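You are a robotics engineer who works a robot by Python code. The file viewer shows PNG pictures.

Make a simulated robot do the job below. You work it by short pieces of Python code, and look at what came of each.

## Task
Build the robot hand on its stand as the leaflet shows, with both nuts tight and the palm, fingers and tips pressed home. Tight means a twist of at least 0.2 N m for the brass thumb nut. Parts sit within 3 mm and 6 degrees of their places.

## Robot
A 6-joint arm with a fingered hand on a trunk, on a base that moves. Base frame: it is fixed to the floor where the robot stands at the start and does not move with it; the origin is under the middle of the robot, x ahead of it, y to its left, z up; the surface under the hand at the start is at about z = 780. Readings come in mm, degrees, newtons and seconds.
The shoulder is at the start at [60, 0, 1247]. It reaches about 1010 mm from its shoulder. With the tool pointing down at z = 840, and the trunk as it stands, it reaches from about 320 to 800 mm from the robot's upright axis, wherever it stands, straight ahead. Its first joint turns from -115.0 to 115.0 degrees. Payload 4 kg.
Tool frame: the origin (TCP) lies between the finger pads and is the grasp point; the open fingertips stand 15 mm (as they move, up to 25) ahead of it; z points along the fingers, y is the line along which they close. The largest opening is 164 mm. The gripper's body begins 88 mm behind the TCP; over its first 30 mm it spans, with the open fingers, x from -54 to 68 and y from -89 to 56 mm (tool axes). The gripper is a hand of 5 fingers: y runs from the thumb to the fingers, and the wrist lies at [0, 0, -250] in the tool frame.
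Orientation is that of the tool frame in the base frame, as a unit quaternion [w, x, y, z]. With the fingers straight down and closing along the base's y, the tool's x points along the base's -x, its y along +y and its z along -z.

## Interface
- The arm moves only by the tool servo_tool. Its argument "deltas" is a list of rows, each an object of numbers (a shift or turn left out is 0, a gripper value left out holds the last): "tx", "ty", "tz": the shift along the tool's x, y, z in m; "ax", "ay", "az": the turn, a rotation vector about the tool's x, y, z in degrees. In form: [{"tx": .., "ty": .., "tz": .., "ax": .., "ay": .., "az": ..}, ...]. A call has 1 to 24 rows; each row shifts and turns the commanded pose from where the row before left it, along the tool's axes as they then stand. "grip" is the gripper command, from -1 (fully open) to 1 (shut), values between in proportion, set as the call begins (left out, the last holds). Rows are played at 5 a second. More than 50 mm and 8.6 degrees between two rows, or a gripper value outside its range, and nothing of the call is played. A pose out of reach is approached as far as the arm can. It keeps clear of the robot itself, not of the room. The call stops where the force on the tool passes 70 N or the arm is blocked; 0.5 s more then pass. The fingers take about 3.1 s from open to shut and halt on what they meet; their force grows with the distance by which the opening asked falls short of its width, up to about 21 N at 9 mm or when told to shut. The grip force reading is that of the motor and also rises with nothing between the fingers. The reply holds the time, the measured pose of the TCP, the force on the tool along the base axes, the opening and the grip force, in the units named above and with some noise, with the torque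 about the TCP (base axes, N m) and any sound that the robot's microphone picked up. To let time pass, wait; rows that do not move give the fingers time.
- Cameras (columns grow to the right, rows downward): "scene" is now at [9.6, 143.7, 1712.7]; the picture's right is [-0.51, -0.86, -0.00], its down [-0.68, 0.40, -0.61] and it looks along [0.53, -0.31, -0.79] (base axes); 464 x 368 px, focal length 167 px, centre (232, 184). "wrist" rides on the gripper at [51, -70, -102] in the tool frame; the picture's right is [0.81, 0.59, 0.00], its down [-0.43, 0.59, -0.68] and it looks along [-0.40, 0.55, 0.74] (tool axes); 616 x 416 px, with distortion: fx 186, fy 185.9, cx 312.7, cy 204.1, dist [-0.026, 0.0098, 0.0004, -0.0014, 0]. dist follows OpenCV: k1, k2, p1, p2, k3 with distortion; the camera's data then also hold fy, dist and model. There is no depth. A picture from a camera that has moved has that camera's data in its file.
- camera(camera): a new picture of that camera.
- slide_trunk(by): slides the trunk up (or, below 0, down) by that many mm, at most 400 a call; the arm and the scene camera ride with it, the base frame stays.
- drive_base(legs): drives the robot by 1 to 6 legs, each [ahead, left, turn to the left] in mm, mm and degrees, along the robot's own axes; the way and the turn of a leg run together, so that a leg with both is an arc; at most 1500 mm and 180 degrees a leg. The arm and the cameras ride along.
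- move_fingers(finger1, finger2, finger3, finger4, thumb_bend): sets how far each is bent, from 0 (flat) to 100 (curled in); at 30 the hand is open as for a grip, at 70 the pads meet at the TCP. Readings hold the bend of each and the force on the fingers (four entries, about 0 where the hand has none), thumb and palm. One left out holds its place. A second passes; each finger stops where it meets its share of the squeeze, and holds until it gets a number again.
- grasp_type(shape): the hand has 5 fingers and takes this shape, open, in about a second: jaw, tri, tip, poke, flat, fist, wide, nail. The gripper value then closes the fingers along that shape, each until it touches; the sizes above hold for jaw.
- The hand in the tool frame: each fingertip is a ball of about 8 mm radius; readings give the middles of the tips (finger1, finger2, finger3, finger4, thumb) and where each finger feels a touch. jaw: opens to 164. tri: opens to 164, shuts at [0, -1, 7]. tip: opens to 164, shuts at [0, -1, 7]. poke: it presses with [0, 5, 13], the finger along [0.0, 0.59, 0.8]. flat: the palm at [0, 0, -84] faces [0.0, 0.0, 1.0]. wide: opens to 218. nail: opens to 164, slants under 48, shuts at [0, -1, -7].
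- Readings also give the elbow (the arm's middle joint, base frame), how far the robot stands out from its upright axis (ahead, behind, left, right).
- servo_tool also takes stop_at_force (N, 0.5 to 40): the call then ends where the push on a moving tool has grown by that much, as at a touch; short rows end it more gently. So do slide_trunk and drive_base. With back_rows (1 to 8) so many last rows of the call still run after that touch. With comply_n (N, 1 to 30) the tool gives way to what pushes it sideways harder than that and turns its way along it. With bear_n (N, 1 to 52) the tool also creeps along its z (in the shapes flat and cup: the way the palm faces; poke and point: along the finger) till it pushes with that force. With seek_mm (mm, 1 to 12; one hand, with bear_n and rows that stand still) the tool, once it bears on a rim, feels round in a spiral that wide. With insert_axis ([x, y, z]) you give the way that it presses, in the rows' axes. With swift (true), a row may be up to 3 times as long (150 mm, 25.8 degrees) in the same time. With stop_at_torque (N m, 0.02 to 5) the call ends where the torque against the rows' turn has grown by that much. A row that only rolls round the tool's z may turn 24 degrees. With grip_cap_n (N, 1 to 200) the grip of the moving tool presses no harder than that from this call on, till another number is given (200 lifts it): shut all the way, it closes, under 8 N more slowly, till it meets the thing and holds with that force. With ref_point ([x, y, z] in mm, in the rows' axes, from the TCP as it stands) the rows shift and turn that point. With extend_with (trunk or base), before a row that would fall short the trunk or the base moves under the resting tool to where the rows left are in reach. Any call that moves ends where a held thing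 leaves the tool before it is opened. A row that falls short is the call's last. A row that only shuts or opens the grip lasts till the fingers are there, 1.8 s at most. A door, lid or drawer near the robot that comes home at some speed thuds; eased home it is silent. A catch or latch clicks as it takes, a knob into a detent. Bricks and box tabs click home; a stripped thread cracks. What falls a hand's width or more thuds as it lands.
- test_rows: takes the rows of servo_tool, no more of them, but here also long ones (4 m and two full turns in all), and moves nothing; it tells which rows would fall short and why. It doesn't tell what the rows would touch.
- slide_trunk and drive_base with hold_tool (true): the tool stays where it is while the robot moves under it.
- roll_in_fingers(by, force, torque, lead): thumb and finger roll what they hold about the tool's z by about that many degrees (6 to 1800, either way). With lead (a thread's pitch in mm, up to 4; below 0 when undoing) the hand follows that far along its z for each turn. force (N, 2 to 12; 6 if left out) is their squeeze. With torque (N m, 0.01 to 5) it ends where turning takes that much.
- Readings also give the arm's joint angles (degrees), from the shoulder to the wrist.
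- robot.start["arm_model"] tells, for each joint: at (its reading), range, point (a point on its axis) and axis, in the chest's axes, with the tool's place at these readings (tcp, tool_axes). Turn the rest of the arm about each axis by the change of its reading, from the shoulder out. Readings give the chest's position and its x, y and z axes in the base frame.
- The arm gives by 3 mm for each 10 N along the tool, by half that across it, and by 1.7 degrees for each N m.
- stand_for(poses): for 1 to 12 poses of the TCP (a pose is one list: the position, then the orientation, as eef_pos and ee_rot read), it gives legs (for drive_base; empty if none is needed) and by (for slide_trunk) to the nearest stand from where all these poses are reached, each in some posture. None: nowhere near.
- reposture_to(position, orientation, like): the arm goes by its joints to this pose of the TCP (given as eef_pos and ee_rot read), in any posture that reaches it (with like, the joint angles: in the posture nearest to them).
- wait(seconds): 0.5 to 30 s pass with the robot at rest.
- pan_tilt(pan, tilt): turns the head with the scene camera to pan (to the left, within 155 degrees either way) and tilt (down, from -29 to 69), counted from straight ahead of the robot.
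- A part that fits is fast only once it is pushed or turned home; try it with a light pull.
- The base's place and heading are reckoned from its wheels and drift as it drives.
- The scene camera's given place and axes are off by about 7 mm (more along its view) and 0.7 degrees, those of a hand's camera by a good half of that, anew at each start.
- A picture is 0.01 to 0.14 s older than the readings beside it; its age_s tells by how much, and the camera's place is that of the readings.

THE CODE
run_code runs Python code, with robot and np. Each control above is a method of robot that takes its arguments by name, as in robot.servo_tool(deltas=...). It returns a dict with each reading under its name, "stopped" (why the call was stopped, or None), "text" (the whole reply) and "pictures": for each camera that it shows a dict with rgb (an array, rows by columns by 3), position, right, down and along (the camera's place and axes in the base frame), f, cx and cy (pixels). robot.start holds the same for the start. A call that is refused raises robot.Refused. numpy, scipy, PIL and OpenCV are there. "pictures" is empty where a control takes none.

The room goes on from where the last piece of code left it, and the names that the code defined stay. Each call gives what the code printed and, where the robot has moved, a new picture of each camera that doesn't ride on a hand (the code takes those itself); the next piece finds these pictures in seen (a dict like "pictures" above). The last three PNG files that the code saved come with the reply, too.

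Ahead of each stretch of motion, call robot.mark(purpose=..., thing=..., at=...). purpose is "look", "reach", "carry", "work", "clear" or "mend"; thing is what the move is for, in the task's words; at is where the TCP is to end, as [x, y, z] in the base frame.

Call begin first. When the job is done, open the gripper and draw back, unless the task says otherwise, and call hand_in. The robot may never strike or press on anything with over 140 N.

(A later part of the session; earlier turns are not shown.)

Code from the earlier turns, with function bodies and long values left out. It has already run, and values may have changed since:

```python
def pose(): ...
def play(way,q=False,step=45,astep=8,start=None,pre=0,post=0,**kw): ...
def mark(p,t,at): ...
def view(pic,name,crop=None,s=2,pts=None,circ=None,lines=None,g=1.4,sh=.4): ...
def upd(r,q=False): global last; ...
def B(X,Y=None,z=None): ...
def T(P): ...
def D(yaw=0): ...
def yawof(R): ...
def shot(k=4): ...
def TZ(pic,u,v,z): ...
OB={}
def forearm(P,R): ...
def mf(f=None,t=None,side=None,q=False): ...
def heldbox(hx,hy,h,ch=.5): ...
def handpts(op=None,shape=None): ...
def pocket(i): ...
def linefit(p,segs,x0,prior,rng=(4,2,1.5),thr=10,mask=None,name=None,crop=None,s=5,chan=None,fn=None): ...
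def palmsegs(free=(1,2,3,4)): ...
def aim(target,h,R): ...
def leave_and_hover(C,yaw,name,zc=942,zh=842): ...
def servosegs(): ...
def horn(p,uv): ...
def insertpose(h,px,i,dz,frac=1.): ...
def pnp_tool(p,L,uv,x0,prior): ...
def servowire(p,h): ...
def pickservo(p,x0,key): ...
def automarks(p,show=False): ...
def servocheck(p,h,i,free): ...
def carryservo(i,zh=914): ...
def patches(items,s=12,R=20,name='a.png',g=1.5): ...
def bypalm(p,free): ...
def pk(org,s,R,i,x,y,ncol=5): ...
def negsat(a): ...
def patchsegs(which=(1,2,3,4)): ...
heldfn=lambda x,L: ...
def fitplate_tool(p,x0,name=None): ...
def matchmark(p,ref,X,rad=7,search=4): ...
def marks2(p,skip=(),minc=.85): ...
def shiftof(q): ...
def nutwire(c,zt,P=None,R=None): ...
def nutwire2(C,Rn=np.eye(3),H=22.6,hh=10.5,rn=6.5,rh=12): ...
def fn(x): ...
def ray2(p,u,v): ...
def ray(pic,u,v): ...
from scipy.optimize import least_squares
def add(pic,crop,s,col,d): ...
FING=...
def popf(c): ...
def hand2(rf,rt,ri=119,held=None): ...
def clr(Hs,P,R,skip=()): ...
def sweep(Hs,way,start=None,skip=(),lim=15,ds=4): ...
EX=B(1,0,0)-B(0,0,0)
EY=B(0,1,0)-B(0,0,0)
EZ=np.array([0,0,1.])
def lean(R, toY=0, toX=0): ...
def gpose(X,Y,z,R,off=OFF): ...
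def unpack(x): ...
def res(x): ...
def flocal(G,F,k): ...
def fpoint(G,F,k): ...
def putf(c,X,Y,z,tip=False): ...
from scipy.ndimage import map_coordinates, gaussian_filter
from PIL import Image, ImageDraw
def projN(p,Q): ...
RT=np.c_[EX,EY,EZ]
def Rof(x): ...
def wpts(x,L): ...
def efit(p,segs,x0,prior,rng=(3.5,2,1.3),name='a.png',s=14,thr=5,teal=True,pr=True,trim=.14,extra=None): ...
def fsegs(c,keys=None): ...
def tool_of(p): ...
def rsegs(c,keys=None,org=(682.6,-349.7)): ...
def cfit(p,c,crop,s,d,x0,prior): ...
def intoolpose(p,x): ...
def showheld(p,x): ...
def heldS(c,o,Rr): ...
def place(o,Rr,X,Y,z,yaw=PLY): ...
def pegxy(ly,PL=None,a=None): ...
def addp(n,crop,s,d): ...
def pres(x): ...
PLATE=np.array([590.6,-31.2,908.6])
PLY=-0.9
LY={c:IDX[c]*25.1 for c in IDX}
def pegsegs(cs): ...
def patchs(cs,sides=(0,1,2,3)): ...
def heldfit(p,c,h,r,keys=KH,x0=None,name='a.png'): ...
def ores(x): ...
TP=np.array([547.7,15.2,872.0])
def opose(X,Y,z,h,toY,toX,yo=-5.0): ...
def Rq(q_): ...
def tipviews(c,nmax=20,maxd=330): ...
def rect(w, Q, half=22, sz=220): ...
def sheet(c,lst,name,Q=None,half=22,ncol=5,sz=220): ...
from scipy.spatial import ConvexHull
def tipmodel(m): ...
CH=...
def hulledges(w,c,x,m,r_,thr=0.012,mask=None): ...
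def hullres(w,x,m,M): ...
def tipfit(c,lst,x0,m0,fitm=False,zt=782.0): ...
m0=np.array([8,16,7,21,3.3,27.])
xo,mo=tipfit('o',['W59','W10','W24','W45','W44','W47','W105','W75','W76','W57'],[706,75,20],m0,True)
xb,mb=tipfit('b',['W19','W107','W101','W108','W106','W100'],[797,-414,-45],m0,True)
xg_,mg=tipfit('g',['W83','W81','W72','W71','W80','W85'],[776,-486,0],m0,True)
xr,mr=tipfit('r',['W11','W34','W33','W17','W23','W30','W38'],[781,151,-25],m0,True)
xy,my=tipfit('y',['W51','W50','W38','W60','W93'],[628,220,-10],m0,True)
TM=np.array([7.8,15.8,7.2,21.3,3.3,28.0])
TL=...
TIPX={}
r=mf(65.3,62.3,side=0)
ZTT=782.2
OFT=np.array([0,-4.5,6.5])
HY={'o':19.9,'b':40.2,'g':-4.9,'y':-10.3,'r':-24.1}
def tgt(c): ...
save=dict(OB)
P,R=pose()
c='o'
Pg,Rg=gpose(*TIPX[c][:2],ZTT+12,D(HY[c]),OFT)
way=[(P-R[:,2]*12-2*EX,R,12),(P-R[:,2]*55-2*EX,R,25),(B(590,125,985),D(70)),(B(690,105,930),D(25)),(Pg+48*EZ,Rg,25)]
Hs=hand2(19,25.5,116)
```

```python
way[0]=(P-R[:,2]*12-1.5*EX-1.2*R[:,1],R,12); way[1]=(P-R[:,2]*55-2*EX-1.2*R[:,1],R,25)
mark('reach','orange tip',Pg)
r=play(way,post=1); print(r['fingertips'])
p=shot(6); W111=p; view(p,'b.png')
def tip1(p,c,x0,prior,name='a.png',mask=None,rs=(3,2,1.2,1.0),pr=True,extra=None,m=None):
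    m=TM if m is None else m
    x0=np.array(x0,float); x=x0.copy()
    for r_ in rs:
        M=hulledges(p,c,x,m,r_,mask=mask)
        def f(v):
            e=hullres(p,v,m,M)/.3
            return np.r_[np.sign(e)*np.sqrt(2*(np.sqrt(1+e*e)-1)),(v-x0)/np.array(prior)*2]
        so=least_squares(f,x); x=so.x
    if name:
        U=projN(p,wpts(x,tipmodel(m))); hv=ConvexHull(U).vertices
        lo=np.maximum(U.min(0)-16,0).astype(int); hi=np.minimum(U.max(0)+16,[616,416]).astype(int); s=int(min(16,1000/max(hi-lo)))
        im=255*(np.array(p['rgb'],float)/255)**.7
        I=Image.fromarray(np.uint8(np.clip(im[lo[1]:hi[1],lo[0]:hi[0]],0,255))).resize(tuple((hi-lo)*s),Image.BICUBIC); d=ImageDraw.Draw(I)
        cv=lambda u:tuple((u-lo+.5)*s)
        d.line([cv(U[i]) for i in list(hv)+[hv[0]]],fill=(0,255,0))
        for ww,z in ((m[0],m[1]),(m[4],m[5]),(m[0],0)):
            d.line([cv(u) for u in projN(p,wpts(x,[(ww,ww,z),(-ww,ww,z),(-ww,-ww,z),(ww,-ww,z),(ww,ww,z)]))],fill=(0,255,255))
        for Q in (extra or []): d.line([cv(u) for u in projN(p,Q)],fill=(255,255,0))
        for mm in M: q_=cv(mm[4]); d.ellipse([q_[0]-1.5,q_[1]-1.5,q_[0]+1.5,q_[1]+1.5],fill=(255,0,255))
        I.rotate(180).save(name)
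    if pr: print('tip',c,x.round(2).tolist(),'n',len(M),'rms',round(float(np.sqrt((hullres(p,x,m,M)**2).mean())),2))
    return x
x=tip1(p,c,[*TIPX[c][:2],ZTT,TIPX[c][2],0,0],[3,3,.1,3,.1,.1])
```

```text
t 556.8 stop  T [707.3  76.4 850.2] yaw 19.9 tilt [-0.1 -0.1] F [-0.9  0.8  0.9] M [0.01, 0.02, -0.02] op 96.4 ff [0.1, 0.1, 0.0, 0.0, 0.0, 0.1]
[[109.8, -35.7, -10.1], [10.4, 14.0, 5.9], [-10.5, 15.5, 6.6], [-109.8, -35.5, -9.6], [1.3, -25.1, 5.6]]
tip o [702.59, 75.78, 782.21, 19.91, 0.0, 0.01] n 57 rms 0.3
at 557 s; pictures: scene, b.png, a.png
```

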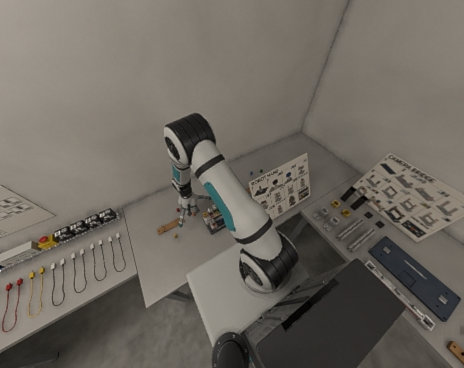

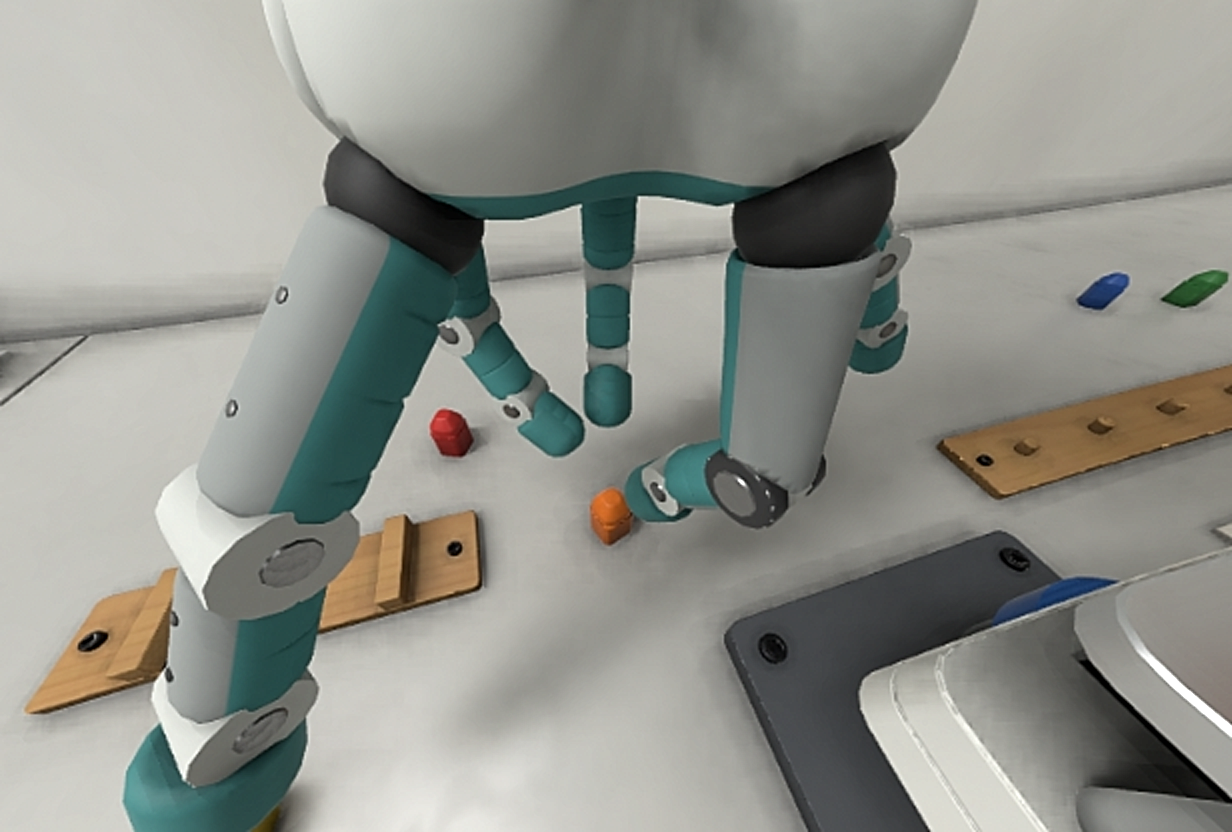

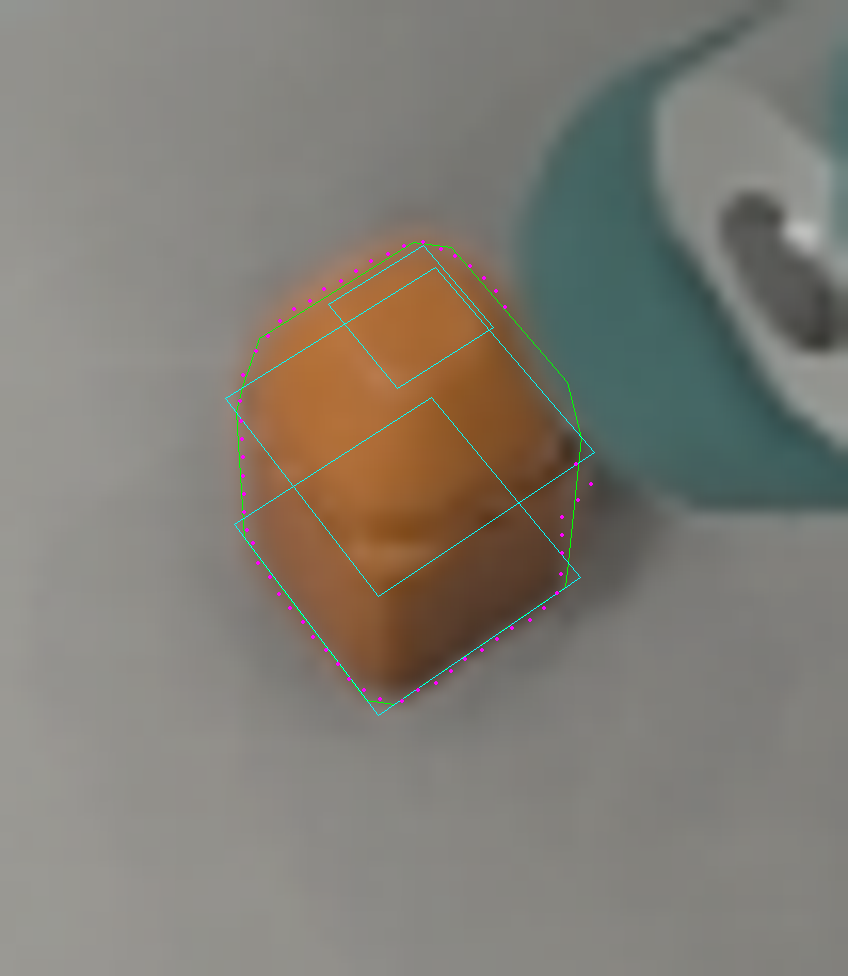

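```python
Pg,Rg=gpose(702.5,75.6,ZTT+12,D(19.9),OFT)
r=play([(Pg+22*EZ,Rg,12),(Pg,Rg,6)],stop_at_force=3,post=1); print(T(Pg))
p=shot(6); W112=p
x=tip1(p,c,[702.5,75.6,ZTT,19.9,0,0],[3,3,.3,3,.1,.1])
P,R=p['tcp']; print('grip point in tool',R.T@(wpts(x,[0,0,12])[0]-P),'yaw diff',x[3]-yawof(R))
```

```text
t 559.1 stop  T [706.5  77.3 799.2] yaw 19.9 tilt [-0.1 -0.1] F [-0.2 -0.2 -0.1] M [0.0, -0.01, -0.01] op 96.4 ff [0.0, 0.0, 0.0, 0.0, 0.1, 0.0]
[706.7  77.1 800.7]
tip o [701.28, 76.03, 782.21, 19.92, 0.01, 0.01] n 64 rms 0.4
grip point in tool [ 0.6 -5.4  5. ] yaw diff 0.021494513464318743
at 559 s; pictures: scene, a.png
```

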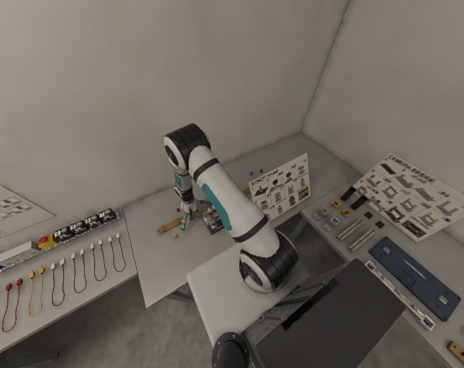

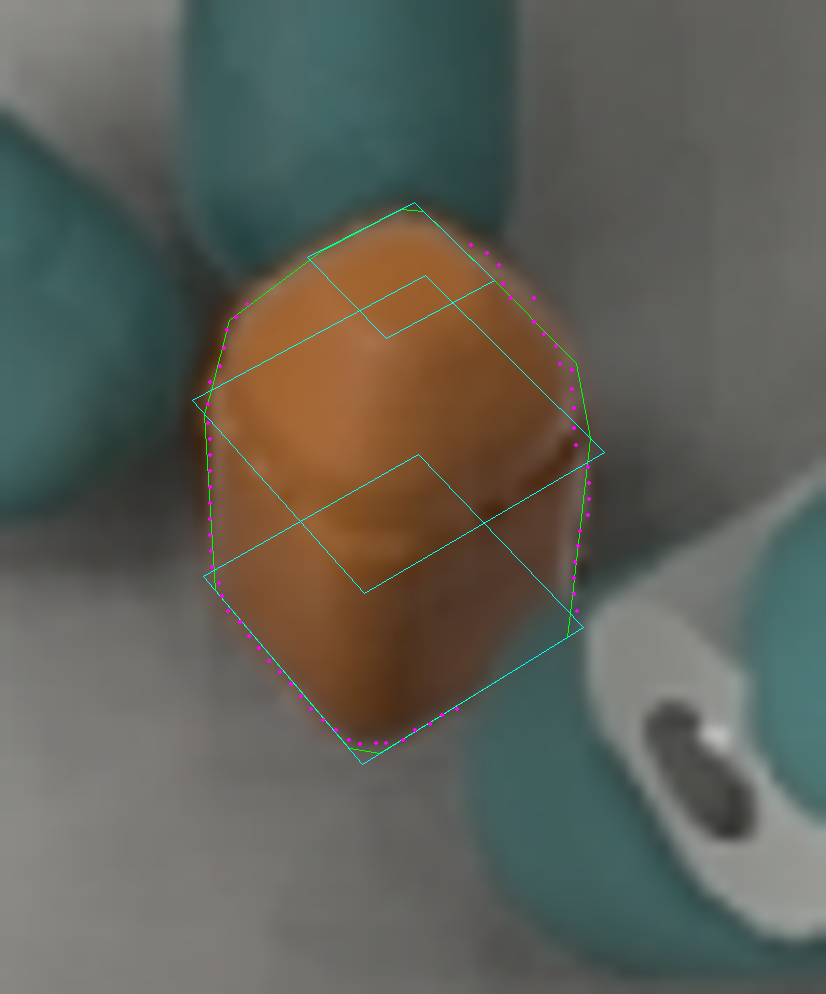

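```python
r=robot.servo_tool(deltas=[{'tz':-0.0005}]+[{}]*4,grip=1,grip_cap_n=10); upd(r); print(r['fingertips'],r['gripper_force'])
p=shot(6); W113=p
x=tip1(p,c,x,[3,3,.3,4,3,3],name='b.png'); P,R=p['tcp']; print('grip point in tool',R.T@(wpts(x,[0,0,12])[0]-P))
```

```text
t 560.6 stop  T [707.3  76.1 799.5] yaw 19.9 tilt [-0.1 -0.1] F [-0.3 -0.9 -0.2] M [0.01, -0.02, -0.02] op 15.6 ff [0.0, 5.4, 5.1, 0.1, 9.0, 0.0]
[[103.7, -34.3, -2.8], [6.2, 10.4, 6.2], [-7.1, 11.1, 6.0], [-104.0, -33.5, -2.9], [-0.4, -17.6, 6.0]] 10.6
tip o [702.13, 74.39, 782.22, 17.94, 0.58, 5.46] n 37 rms 0.41
grip point in tool [-0.3 -4.4  5.4]
at 561 s; pictures: scene, b.png
```

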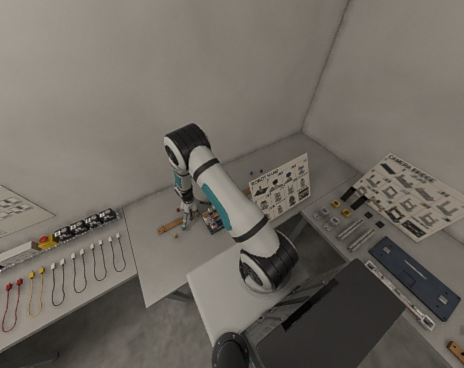

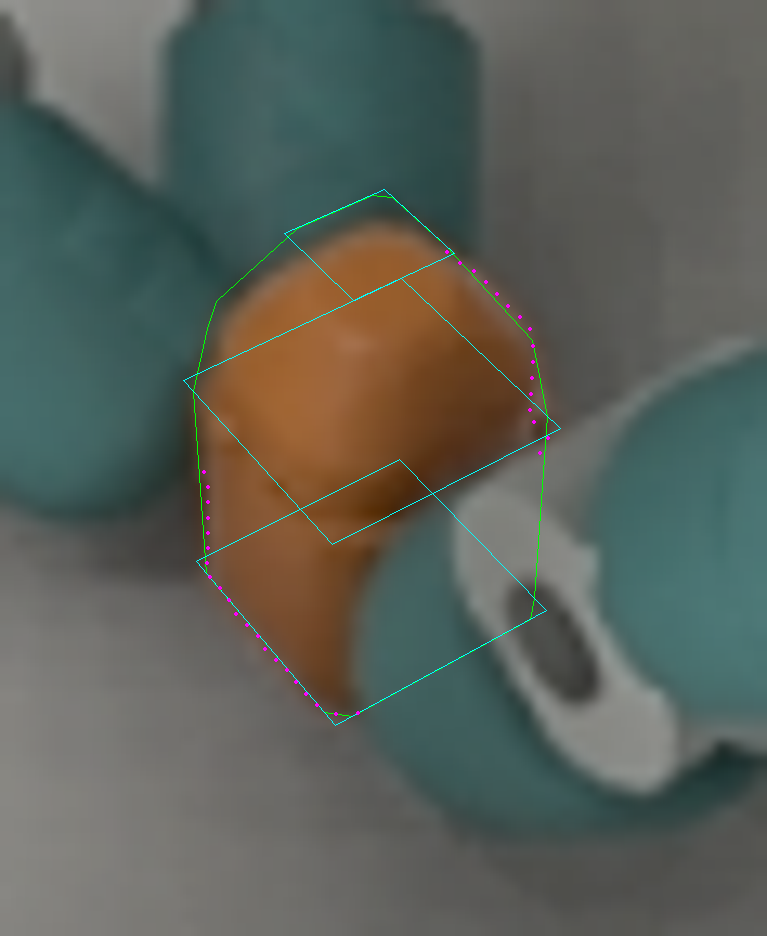

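```python
def hulledges(w,c,x,m,r_,thr=0.012,mask=None):
    L=tipmodel(m); U=projN(w,wpts(x,L)); hv=ConvexHull(U).vertices; ctr=U[hv].mean(0); M=[]
    im=np.array(w['rgb'],float)
    def samp(uv): return np.stack([map_coordinates(im[...,k],[uv[...,1],uv[...,0]],order=1,mode='nearest') for k in range(3)],-1)
    for i,j in zip(hv,np.roll(hv,-1)):
        ln=np.linalg.norm(U[j]-U[i])
        if ln<.8: continue
        td=(U[j]-U[i])/ln; n=np.array([-td[1],td[0]]); n*=np.sign(n@(U[i]-ctr))
        k=max(1,int(ln/1.1))
        for t in (np.arange(k)+.5)/k:
            u=U[i]+(U[j]-U[i])*t
            if not(3<u[0]<612 and 3<u[1]<412): continue
            if mask is not None and mask(u): continue
            ss=np.arange(-r_-1.5,r_+1.51,.1); cc=samp(u+ss[:,None]*n)
            out=cc[-1]; inn=cc[0]
            if mask is None and (out.max()-out.min())>0.3*out.max() and out.max()>30: continue
            if inn@CH[c]<0.12*inn.max(): continue
            g=np.linalg.norm(cc[10:]-cc[:-10],axis=1); sg=ss[5:-5]
            g=g*((cc[:-10]-cc[10:])@CH[c]>0)
            kk=np.argmax(g*np.exp(-.5*(sg/(r_*1.2))**2))
            if g[kk]<6 or kk in (0,len(g)-1): continue
            lo,hi=max(0,kk-8),min(len(g),kk+9); ww=np.maximum(g[lo:hi]-.5*g[kk],0); d=(ww*sg[lo:hi]).sum()/ww.sum()
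            M.append((i,j,t,n,u+d*n))
    return M
def thumbmask(p):
    P,R=p['tcp']; ty=np.array(p['tips'])[4,1]
    C=np.array([[0,ty-1-dy,6.5-dz] for dy,dz in ((0,0),(2.5,5),(5,10),(8,16),(12,23))]); W_=P+C@R.T
    U=projN(p,W_); rad=[(9.3+.25*i)*186/np.linalg.norm(W_[i]-p['position'])+1.0 for i in range(len(C))]
    return lambda u: any(np.linalg.norm(u-U[i])<rad[i] for i in range(len(U)))
x=tip1(W112,c,[701.3,76,ZTT,19.9,0,0],[3,3,.3,4,3,3],mask=thumbmask(W112),name='a.png')
x=tip1(p,c,[702.5,75.5,ZTT,19.9,0,0],[3,3,.3,4,4,4],mask=thumbmask(p),name='b.png'); P,R=p['tcp']; print('grip point in tool',R.T@(wpts(x,[0,0,12])[0]-P))
```

```text
tip o [701.19, 76.22, 782.14, 20.27, 1.17, 1.27] n 75 rms 0.41
tip o [702.29, 74.38, 782.2, 18.92, 1.92, 1.09] n 57 rms 0.32
grip point in tool [-0.3 -5.2  5.3]
at 561 s; pictures: a.png, b.png
```

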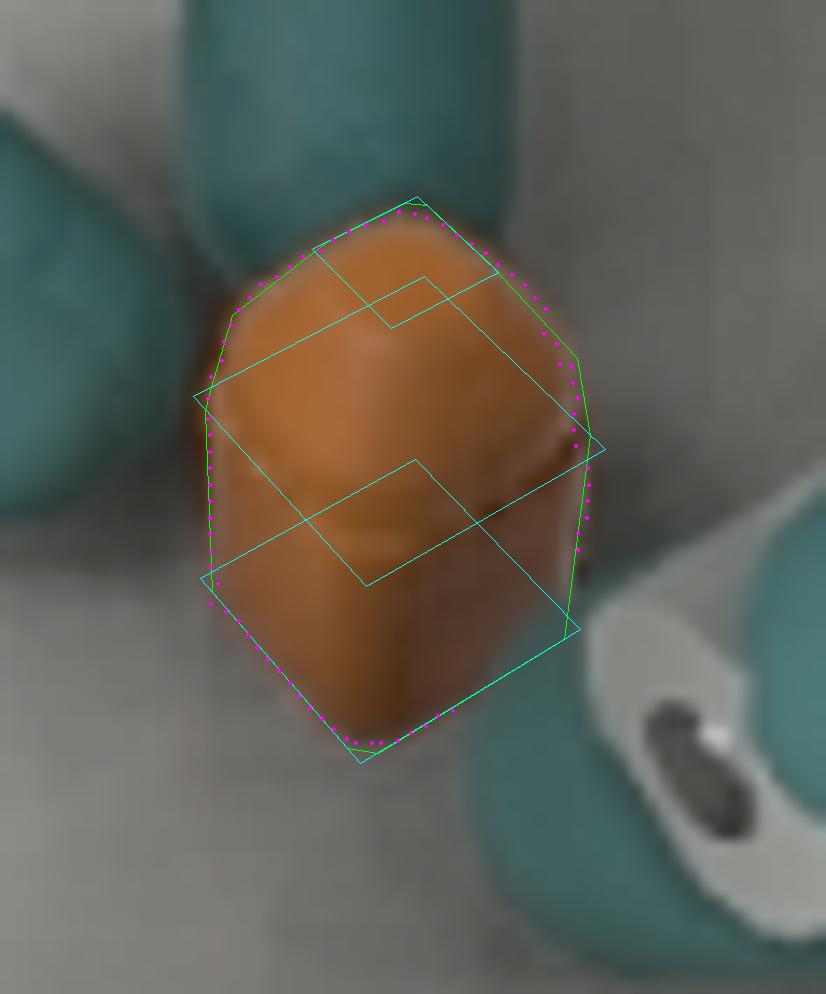

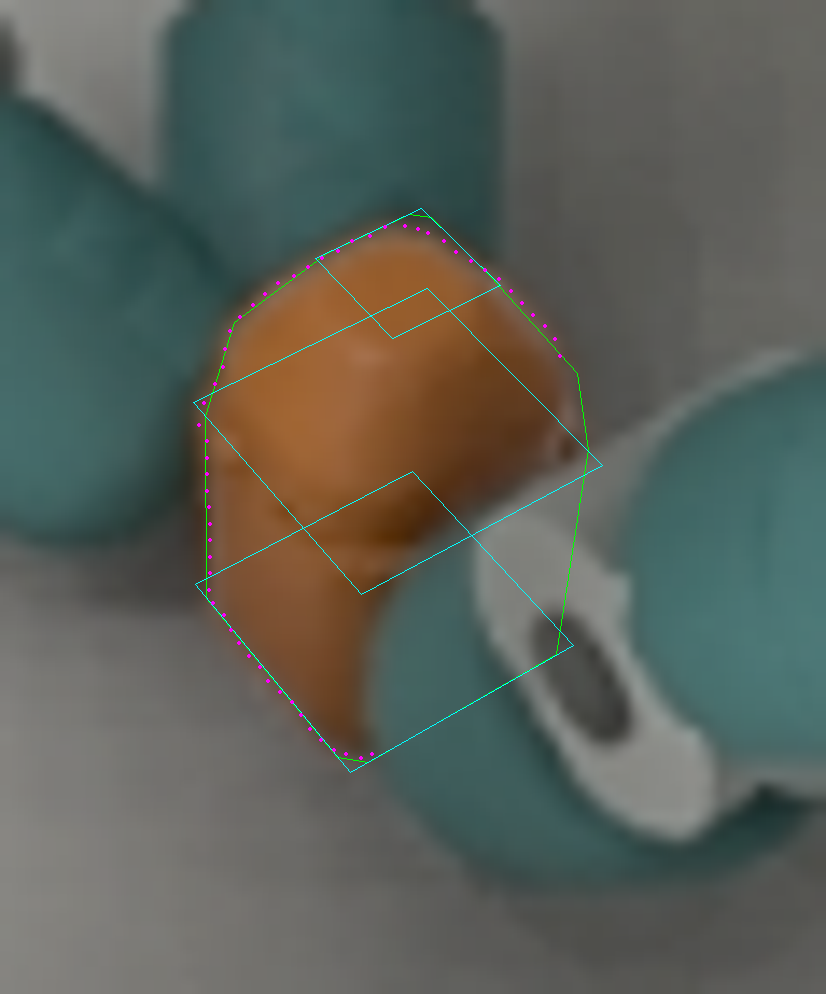

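```python
def heldT(o): return np.array([list(o+[0,0,-z])+[rr,7] for z,rr in ((7,9.5),(14,9.5),(21,8))])
OB.pop('To',None)
o=np.array([-0.8,-4.5,18.3]); Rr=D(0).T@RT   # upright, square to the hand
def placeT(o,Rr,t,dz,yaw):
    R=Rof([0,0,0,yaw,0,0])@Rr.T; return B(t[0],t[1],t[2]+dz)-R@o,R
t=tgt('o'); Ph,Rh=placeT(o,Rr,t,15,89.3)
P,R=pose()
way=[(P+30*EZ,R,15),(B(700,100,920),D(25)),(B(630,120,995),D(60)),(B(552,65,995),Rh),(Ph+18*EZ+5*EY,Rh,22),(Ph,Rh,10)]
Hh=hand2(12,18,94,heldT(o))
print(T(Ph),yawof(Rh),sweep(Hh,way,lim=25))
for w in way: print(forearm(*w[:2]))
```

```text
[544.7  26.2 956.6] 89.30000000000001 {'Fo/held': 3.0, 'Fo/th': 10.9, 'Fo/f3': 11.2, 'Fo/f2': 11.5, 'Fy/th': 19.0, 'Fr/th': 20.2, 'Fy/f4': 20.8, 'Fr/held': 21.2, 'Fr/f3': 22.6, 'Fr/f4': 23.7, 'nutL/f3': 23.8}
(245, [-11.0, 51.0, 0.0, 106.0, 0.0, 23.0, -9.0], 0.0)
(289, [-14.0, 38.0, 0.0, 111.0, 0.0, 30.0, -11.0], 0.0)
(323, [-19.0, 22.0, 0.0, 124.0, 0.0, 34.0, -41.0], 0.0)
(276, [-14.0, 12.0, 0.0, 140.0, 0.0, 28.0, -75.0], 0.0)
(237, [-9.0, 14.0, 0.0, 142.0, 0.0, 24.0, -81.0], 0.0)
(223, [-8.0, 17.0, 0.0, 142.0, 0.0, 20.0, -82.0], 0.0)
at 561 s; pictures: none, as the robot has not moved
```

```python
mark('carry','orange tip',Ph-15*EZ)
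r=play(way,post=1); print(r['fingertips'])
p=shot(6); W114=p; view(p,'b.png',crop=(480,360,740,620),s=8)
P,R=p['tcp']; tt=T(P+R@o)
x=tip1(p,c,[*tt,yawof(R),0,0],[2,2,.1,4,4,4],mask=thumbmask(p),name='a.png'); print(tt)
KO2=['b0-+ b0--','k0-+ k0--','w0-+ w0--','w0-+ w1-+','w1-+ w1--','w0-- w1--','b0-+ b1-+']
xt=efit(p,fsegs('o',KO2),[TP[0],TP[1],871,-.6,0,0],[2,2,.2,.5,.2,.2],name='c.png',rng=(2.5,1.5,1.2))
print('peg',T(wpts(xt,[-2.3,6.5,52.3])[0]))
```

```text
t 564.9 stop  T [546.1  26.2 957.7] yaw 89.2 tilt [ 0.7 -0.1] F [ 0.1  0.8 -0.1] M [0.04, -0.0, 0.0] op 15.6 ff [0.0, 6.2, 5.3, 0.0, 9.8, 0.0]
[[100.3, -32.6, -0.4], [6.2, 10.4, 6.2], [-8.1, 10.4, 6.0], [-88.5, -28.8, 5.3], [0.0, -18.3, 7.4]]
tip o [546.83, 21.1, 939.42, 89.27, -1.21, 0.27] n 56 rms 0.34
[547.   21.7 939.4]
fit [549.89, 24.19, 871.01, -0.64, -0.01, 0.04] n 25 rms 0.47
peg [547.7  30.7 923.3]
at 565 s; pictures: scene, b.png, a.png, c.png
```

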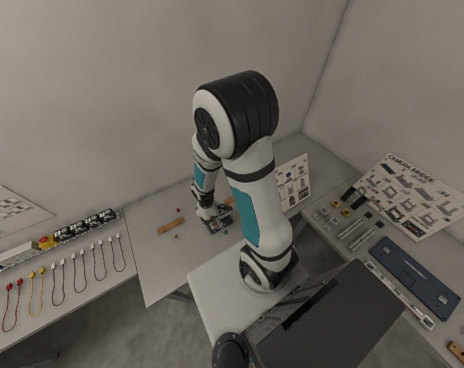

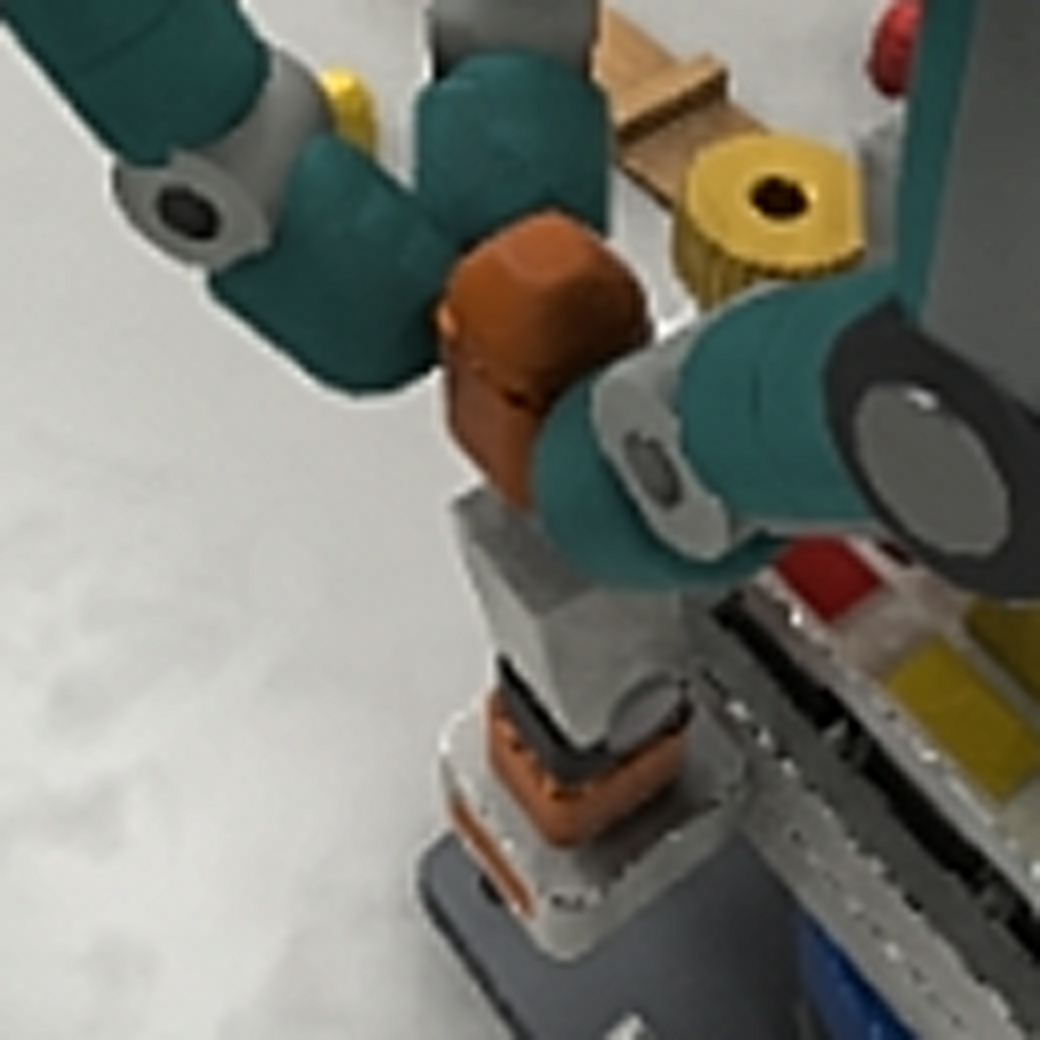

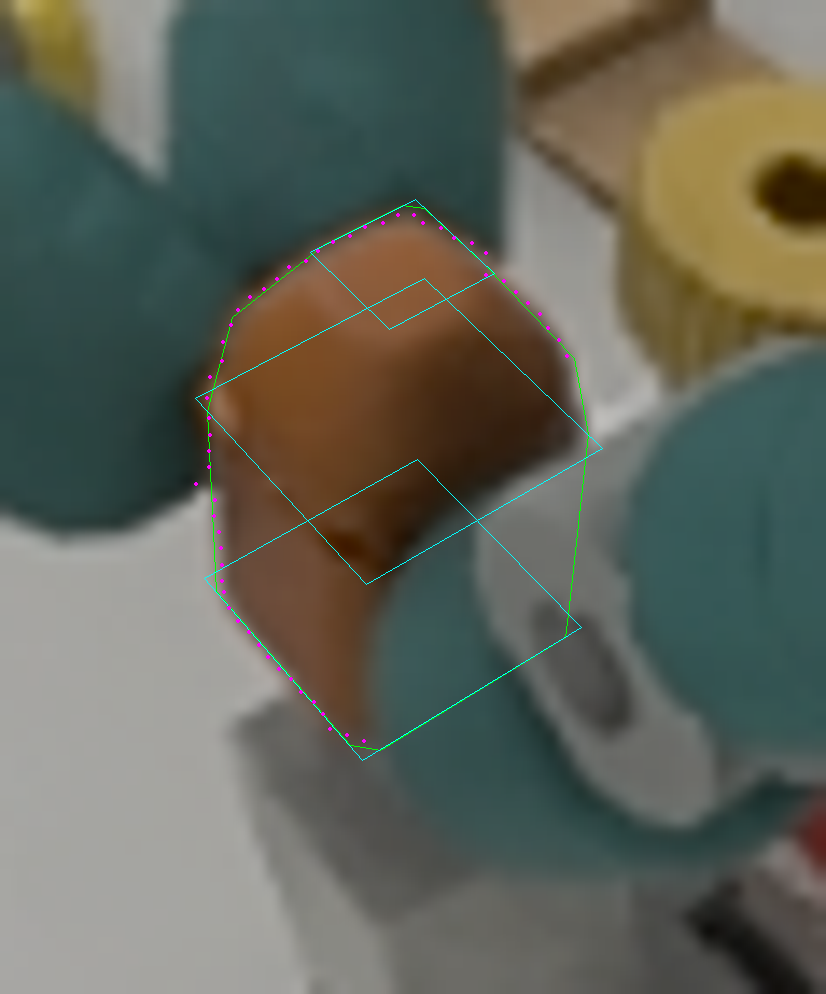

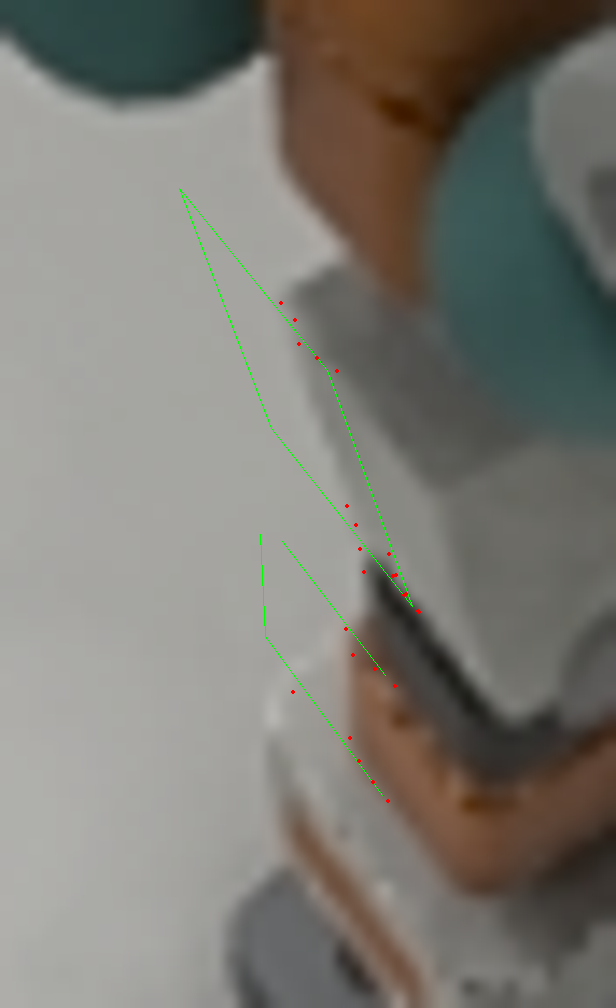

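```python
d={'w1-+':(452,503),'w1--':(538,618),'w0-+':(497,652),'w0--':(582,748),'b0-+':(493,762),'b0--':(563,850),'b1-+':(490,700),'b1--':(565,795),'b0+-':(686,770)}
for zz in (870.5,872):
    xt=cfit(p,'o',(480,360),8,d,[TP[0],TP[1],zz,-.6,0,0],[3,3,.05,.5,.3,.3]); print('peg',T(wpts(xt,[-2.3,6.5,52.3])[0]))
xt=cfit(p,'o',(480,360),8,d,[TP[0],TP[1],871,-.6,0,0],[3,3,3,.5,.3,.3]); print('peg',T(wpts(xt,[-2.3,6.5,52.3])[0]))
for zz in (922.5,924): print(zz,TZ(p,480+452/4,360+503/4,zz)+[8.5,-8.4,0],TZ(p,480+538/4,360+618/4,zz)+[8.5,8.4,0])
xp=efit(p,patchs('r',(1,3))+patchs('y',(1,2,3))+patchs('g',(1,2,3))+patchs('b',(1,2,3)),[*PLATE,PLY,0,0],[2,2,1,.3,.1,.1],name='c.png',rng=(2.5,1.5,1.2))
```

```text
cfit [550.82, 13.21, 870.5, -0.87, -0.17, -0.06] 0.49
peg [548.6  19.9 922.8]
cfit [550.34, 12.65, 872.0, -0.85, -0.11, -0.09] 0.51
peg [548.1  19.3 924.3]
cfit [550.95, 13.35, 870.09, -0.88, -0.19, -0.05] 0.48
peg [548.7  20.1 922.4]
922.5 [549.2  20.2 922.5] [548.2  20.1 922.5]
924 [548.6  19.4 924. ] [547.7  19.5 924. ]
fit [592.49, -31.96, 909.04, -1.73, 0.02, 0.0] n 87 rms 0.49
at 565 s; pictures: c.png
```

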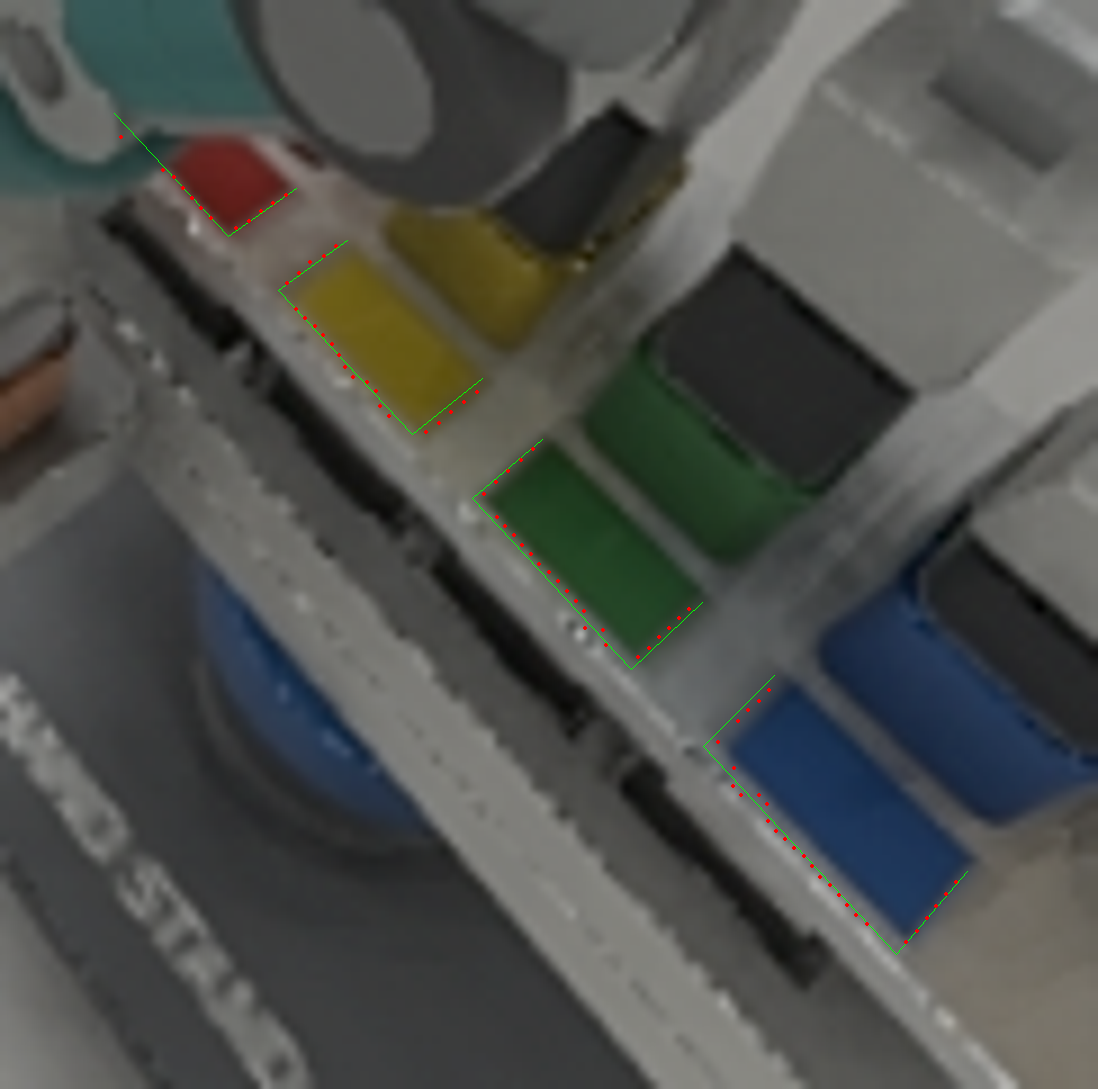

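```python
P,R=pose(); d=1.5*EX-1.6*EY
r=play([(P+d-2.5*EZ,R,3),(P+d-20*EZ,R,2)],stop_at_force=4)
p=shot(6); W115=p; view(p,'b.png',crop=(480,360,740,620),s=8)
P,R=p['tcp']; print('origin',T(P+R@o),r['fingertips'])
```

```text
t 566.8 stop stopped in row 7: the force on the tool changed by as much as was aske T [544.9  25.9 949.6] yaw 89.0 tilt [ 0.6 -0.1] F [-1.  -0.7 -0.2] M [0.02, 0.03, -0.02] op 14.4 ff [0.0, 6.4, 4.6, 0.1, 10.4, 0.1]
origin [545.8  21.4 931.3] [[100.3, -32.6, -0.4], [6.2, 10.4, 6.2], [-6.8, 9.8, 6.5], [-88.5, -28.8, 5.3], [0.0, -18.3, 7.4]]
at 567 s; pictures: scene, b.png
```

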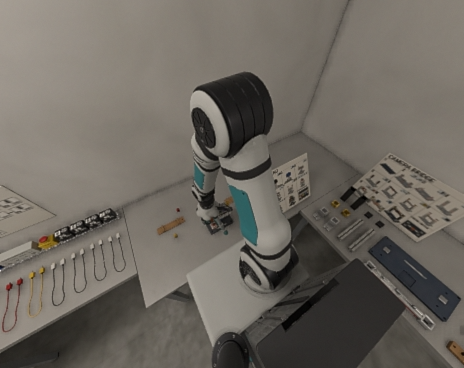

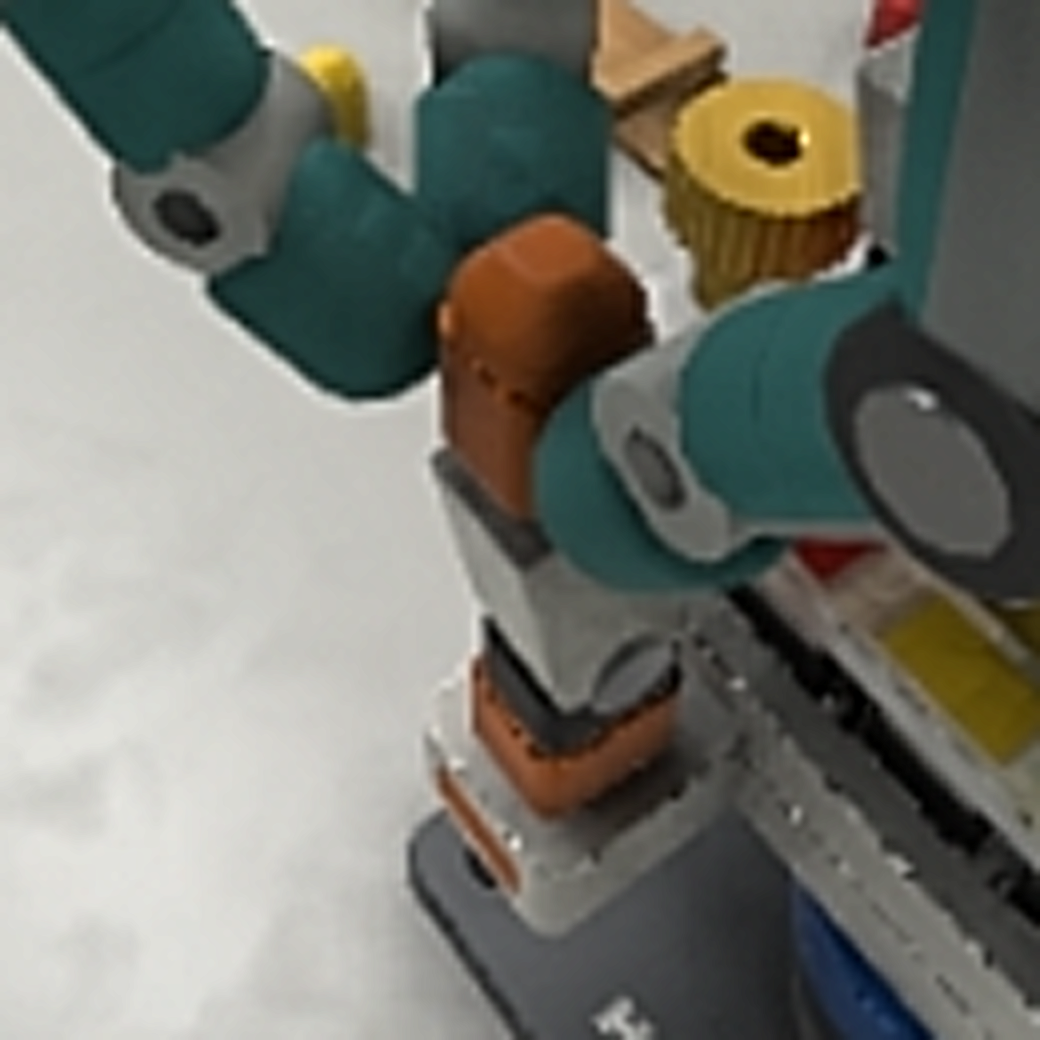

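```python
P,R=p['tcp']; tt=T(P+R@o)
x=tip1(p,c,[*tt,yawof(R),0,0],[2,2,.1,4,4,4],mask=thumbmask(p),name='a.png'); print(tt)
d={'w1-+':(432,460),'w1--':(522,575),'w0-+':(482,618),'w0--':(570,712),'b0-+':(477,732),'b0--':(548,820),'b1-+':(474,668),'b1--':(550,762),'b0+-':(672,740)}
for zz in (870.5,872):
    xt=cfit(p,'o',(480,360),8,d,[TP[0],TP[1],zz,-.6,0,0],[3,3,.05,.5,.3,.3]); print('peg',T(wpts(xt,[-2.3,6.5,52.3])[0]))
xt=cfit(p,'o',(480,360),8,d,[TP[0],TP[1],871,-.6,0,0],[3,3,3,.5,.3,.3]); print('peg',T(wpts(xt,[-2.3,6.5,52.3])[0]))
for zz in (922.5,924): print(zz,TZ(p,480+432/4,360+460/4,zz)+[8.5,-8.4,0],TZ(p,480+522/4,360+575/4,zz)+[8.5,8.4,0])
view(p,'b.png',crop=(570,440,650,520),s=24)
```

```text
tip o [544.64, 20.4, 931.32, 87.32, -1.08, 2.95] n 58 rms 0.41
[545.8  21.4 931.3]
cfit [548.03, 14.4, 870.5, -0.78, -0.03, 0.06] 0.54
peg [545.9  21.  922.8]
cfit [547.51, 13.78, 872.0, -0.77, 0.03, 0.03] 0.58
peg [545.3  20.3 924.3]
cfit [548.6, 15.07, 868.81, -0.79, -0.11, 0.08] 0.52
peg [546.5  21.7 921.1]
922.5 [546.4  21.2 922.5] [545.7  21.1 922.5]
924 [545.8  20.3 924. ] [545.1  20.4 924. ]
at 567 s; pictures: a.png, b.png
```

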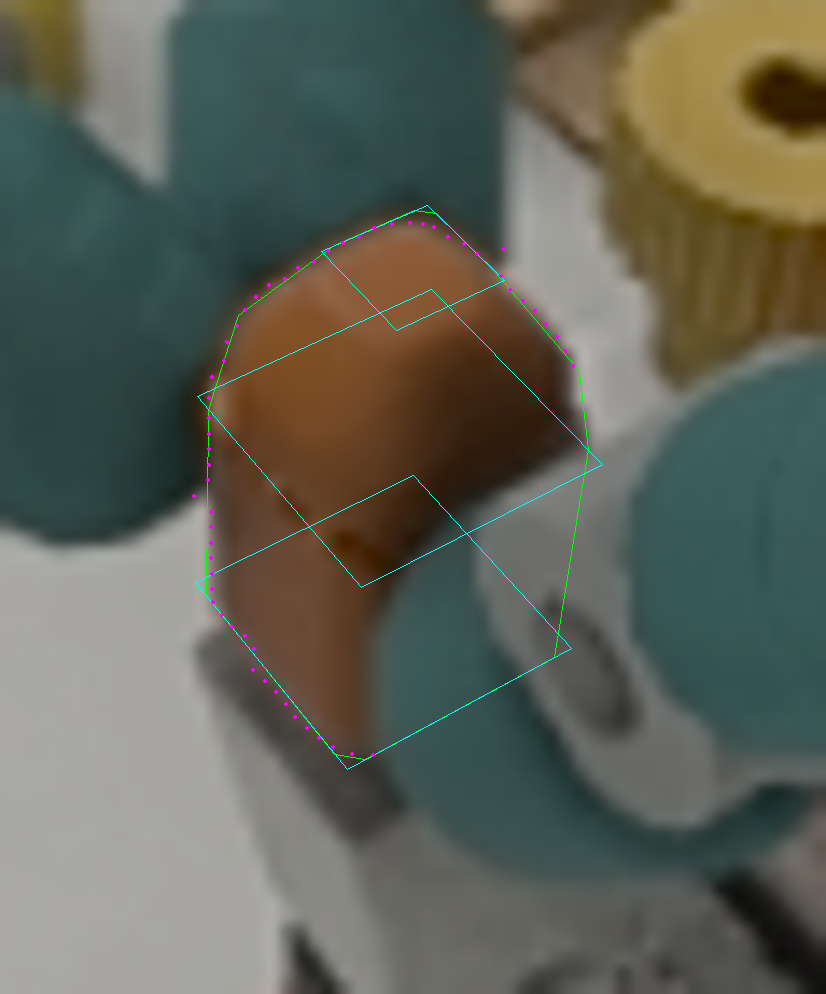

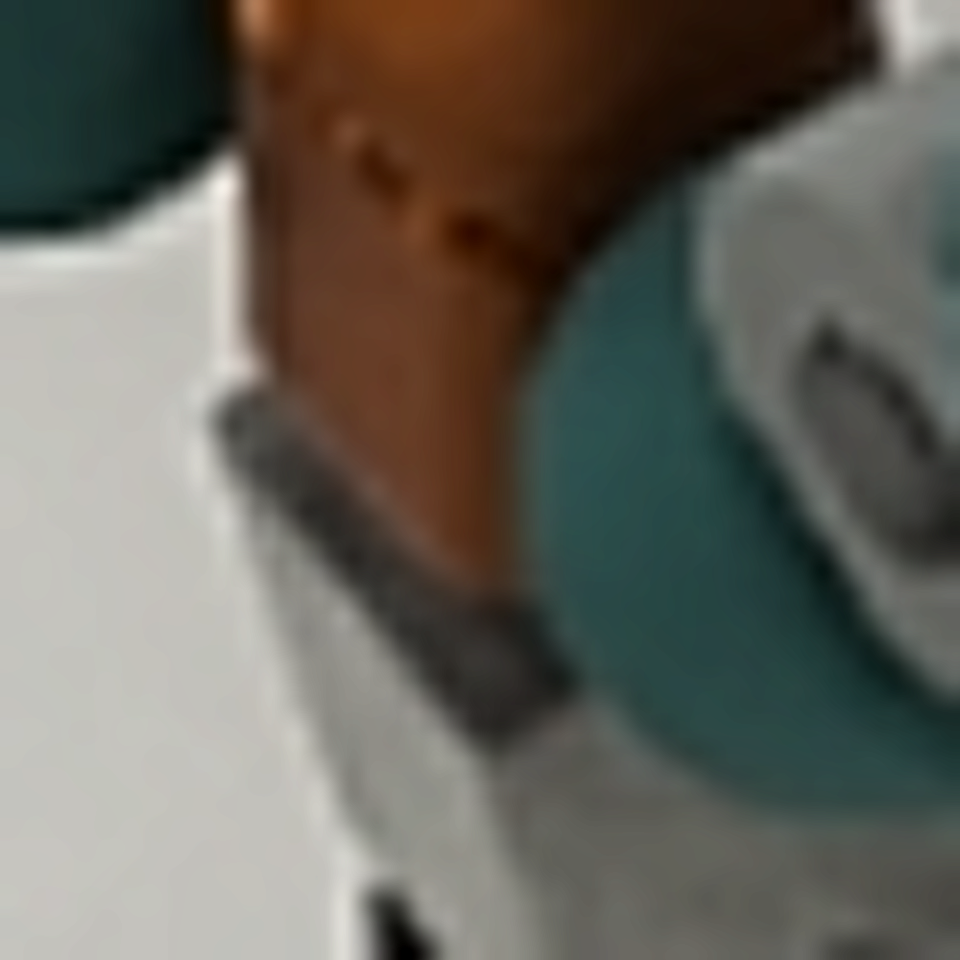

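```python
P,R=pose(); d=-0.9*EX-0.4*EY
r=play([(P+d-0.5*EZ,R,3),(P+d-12*EZ,R,2)],stop_at_force=5)
p=shot(6); W116=p; view(p,'b.png',crop=(480,360,740,620),s=8)
P,R=p['tcp']; print('origin',T(P+R@o),r['fingertips'])
```

```text
t 568.0 stop stopped in row 3: the force on the tool changed by as much as was aske T [545.1  25.7 948.5] yaw 89.1 tilt [ 0.7 -0.2] F [-0.4  1.3  0.4] M [-0.02, 0.01, -0.04] op 14.2 ff [0.1, 7.0, 5.5, 0.0, 9.6, 0.1]
origin [546.1  21.1 930.2] [[100.3, -32.6, -0.4], [6.3, 9.3, 7.0], [-8.2, 10.0, 5.9], [-88.5, -28.8, 5.3], [0.0, -18.3, 7.4]]
at 568 s; pictures: scene, b.png
```

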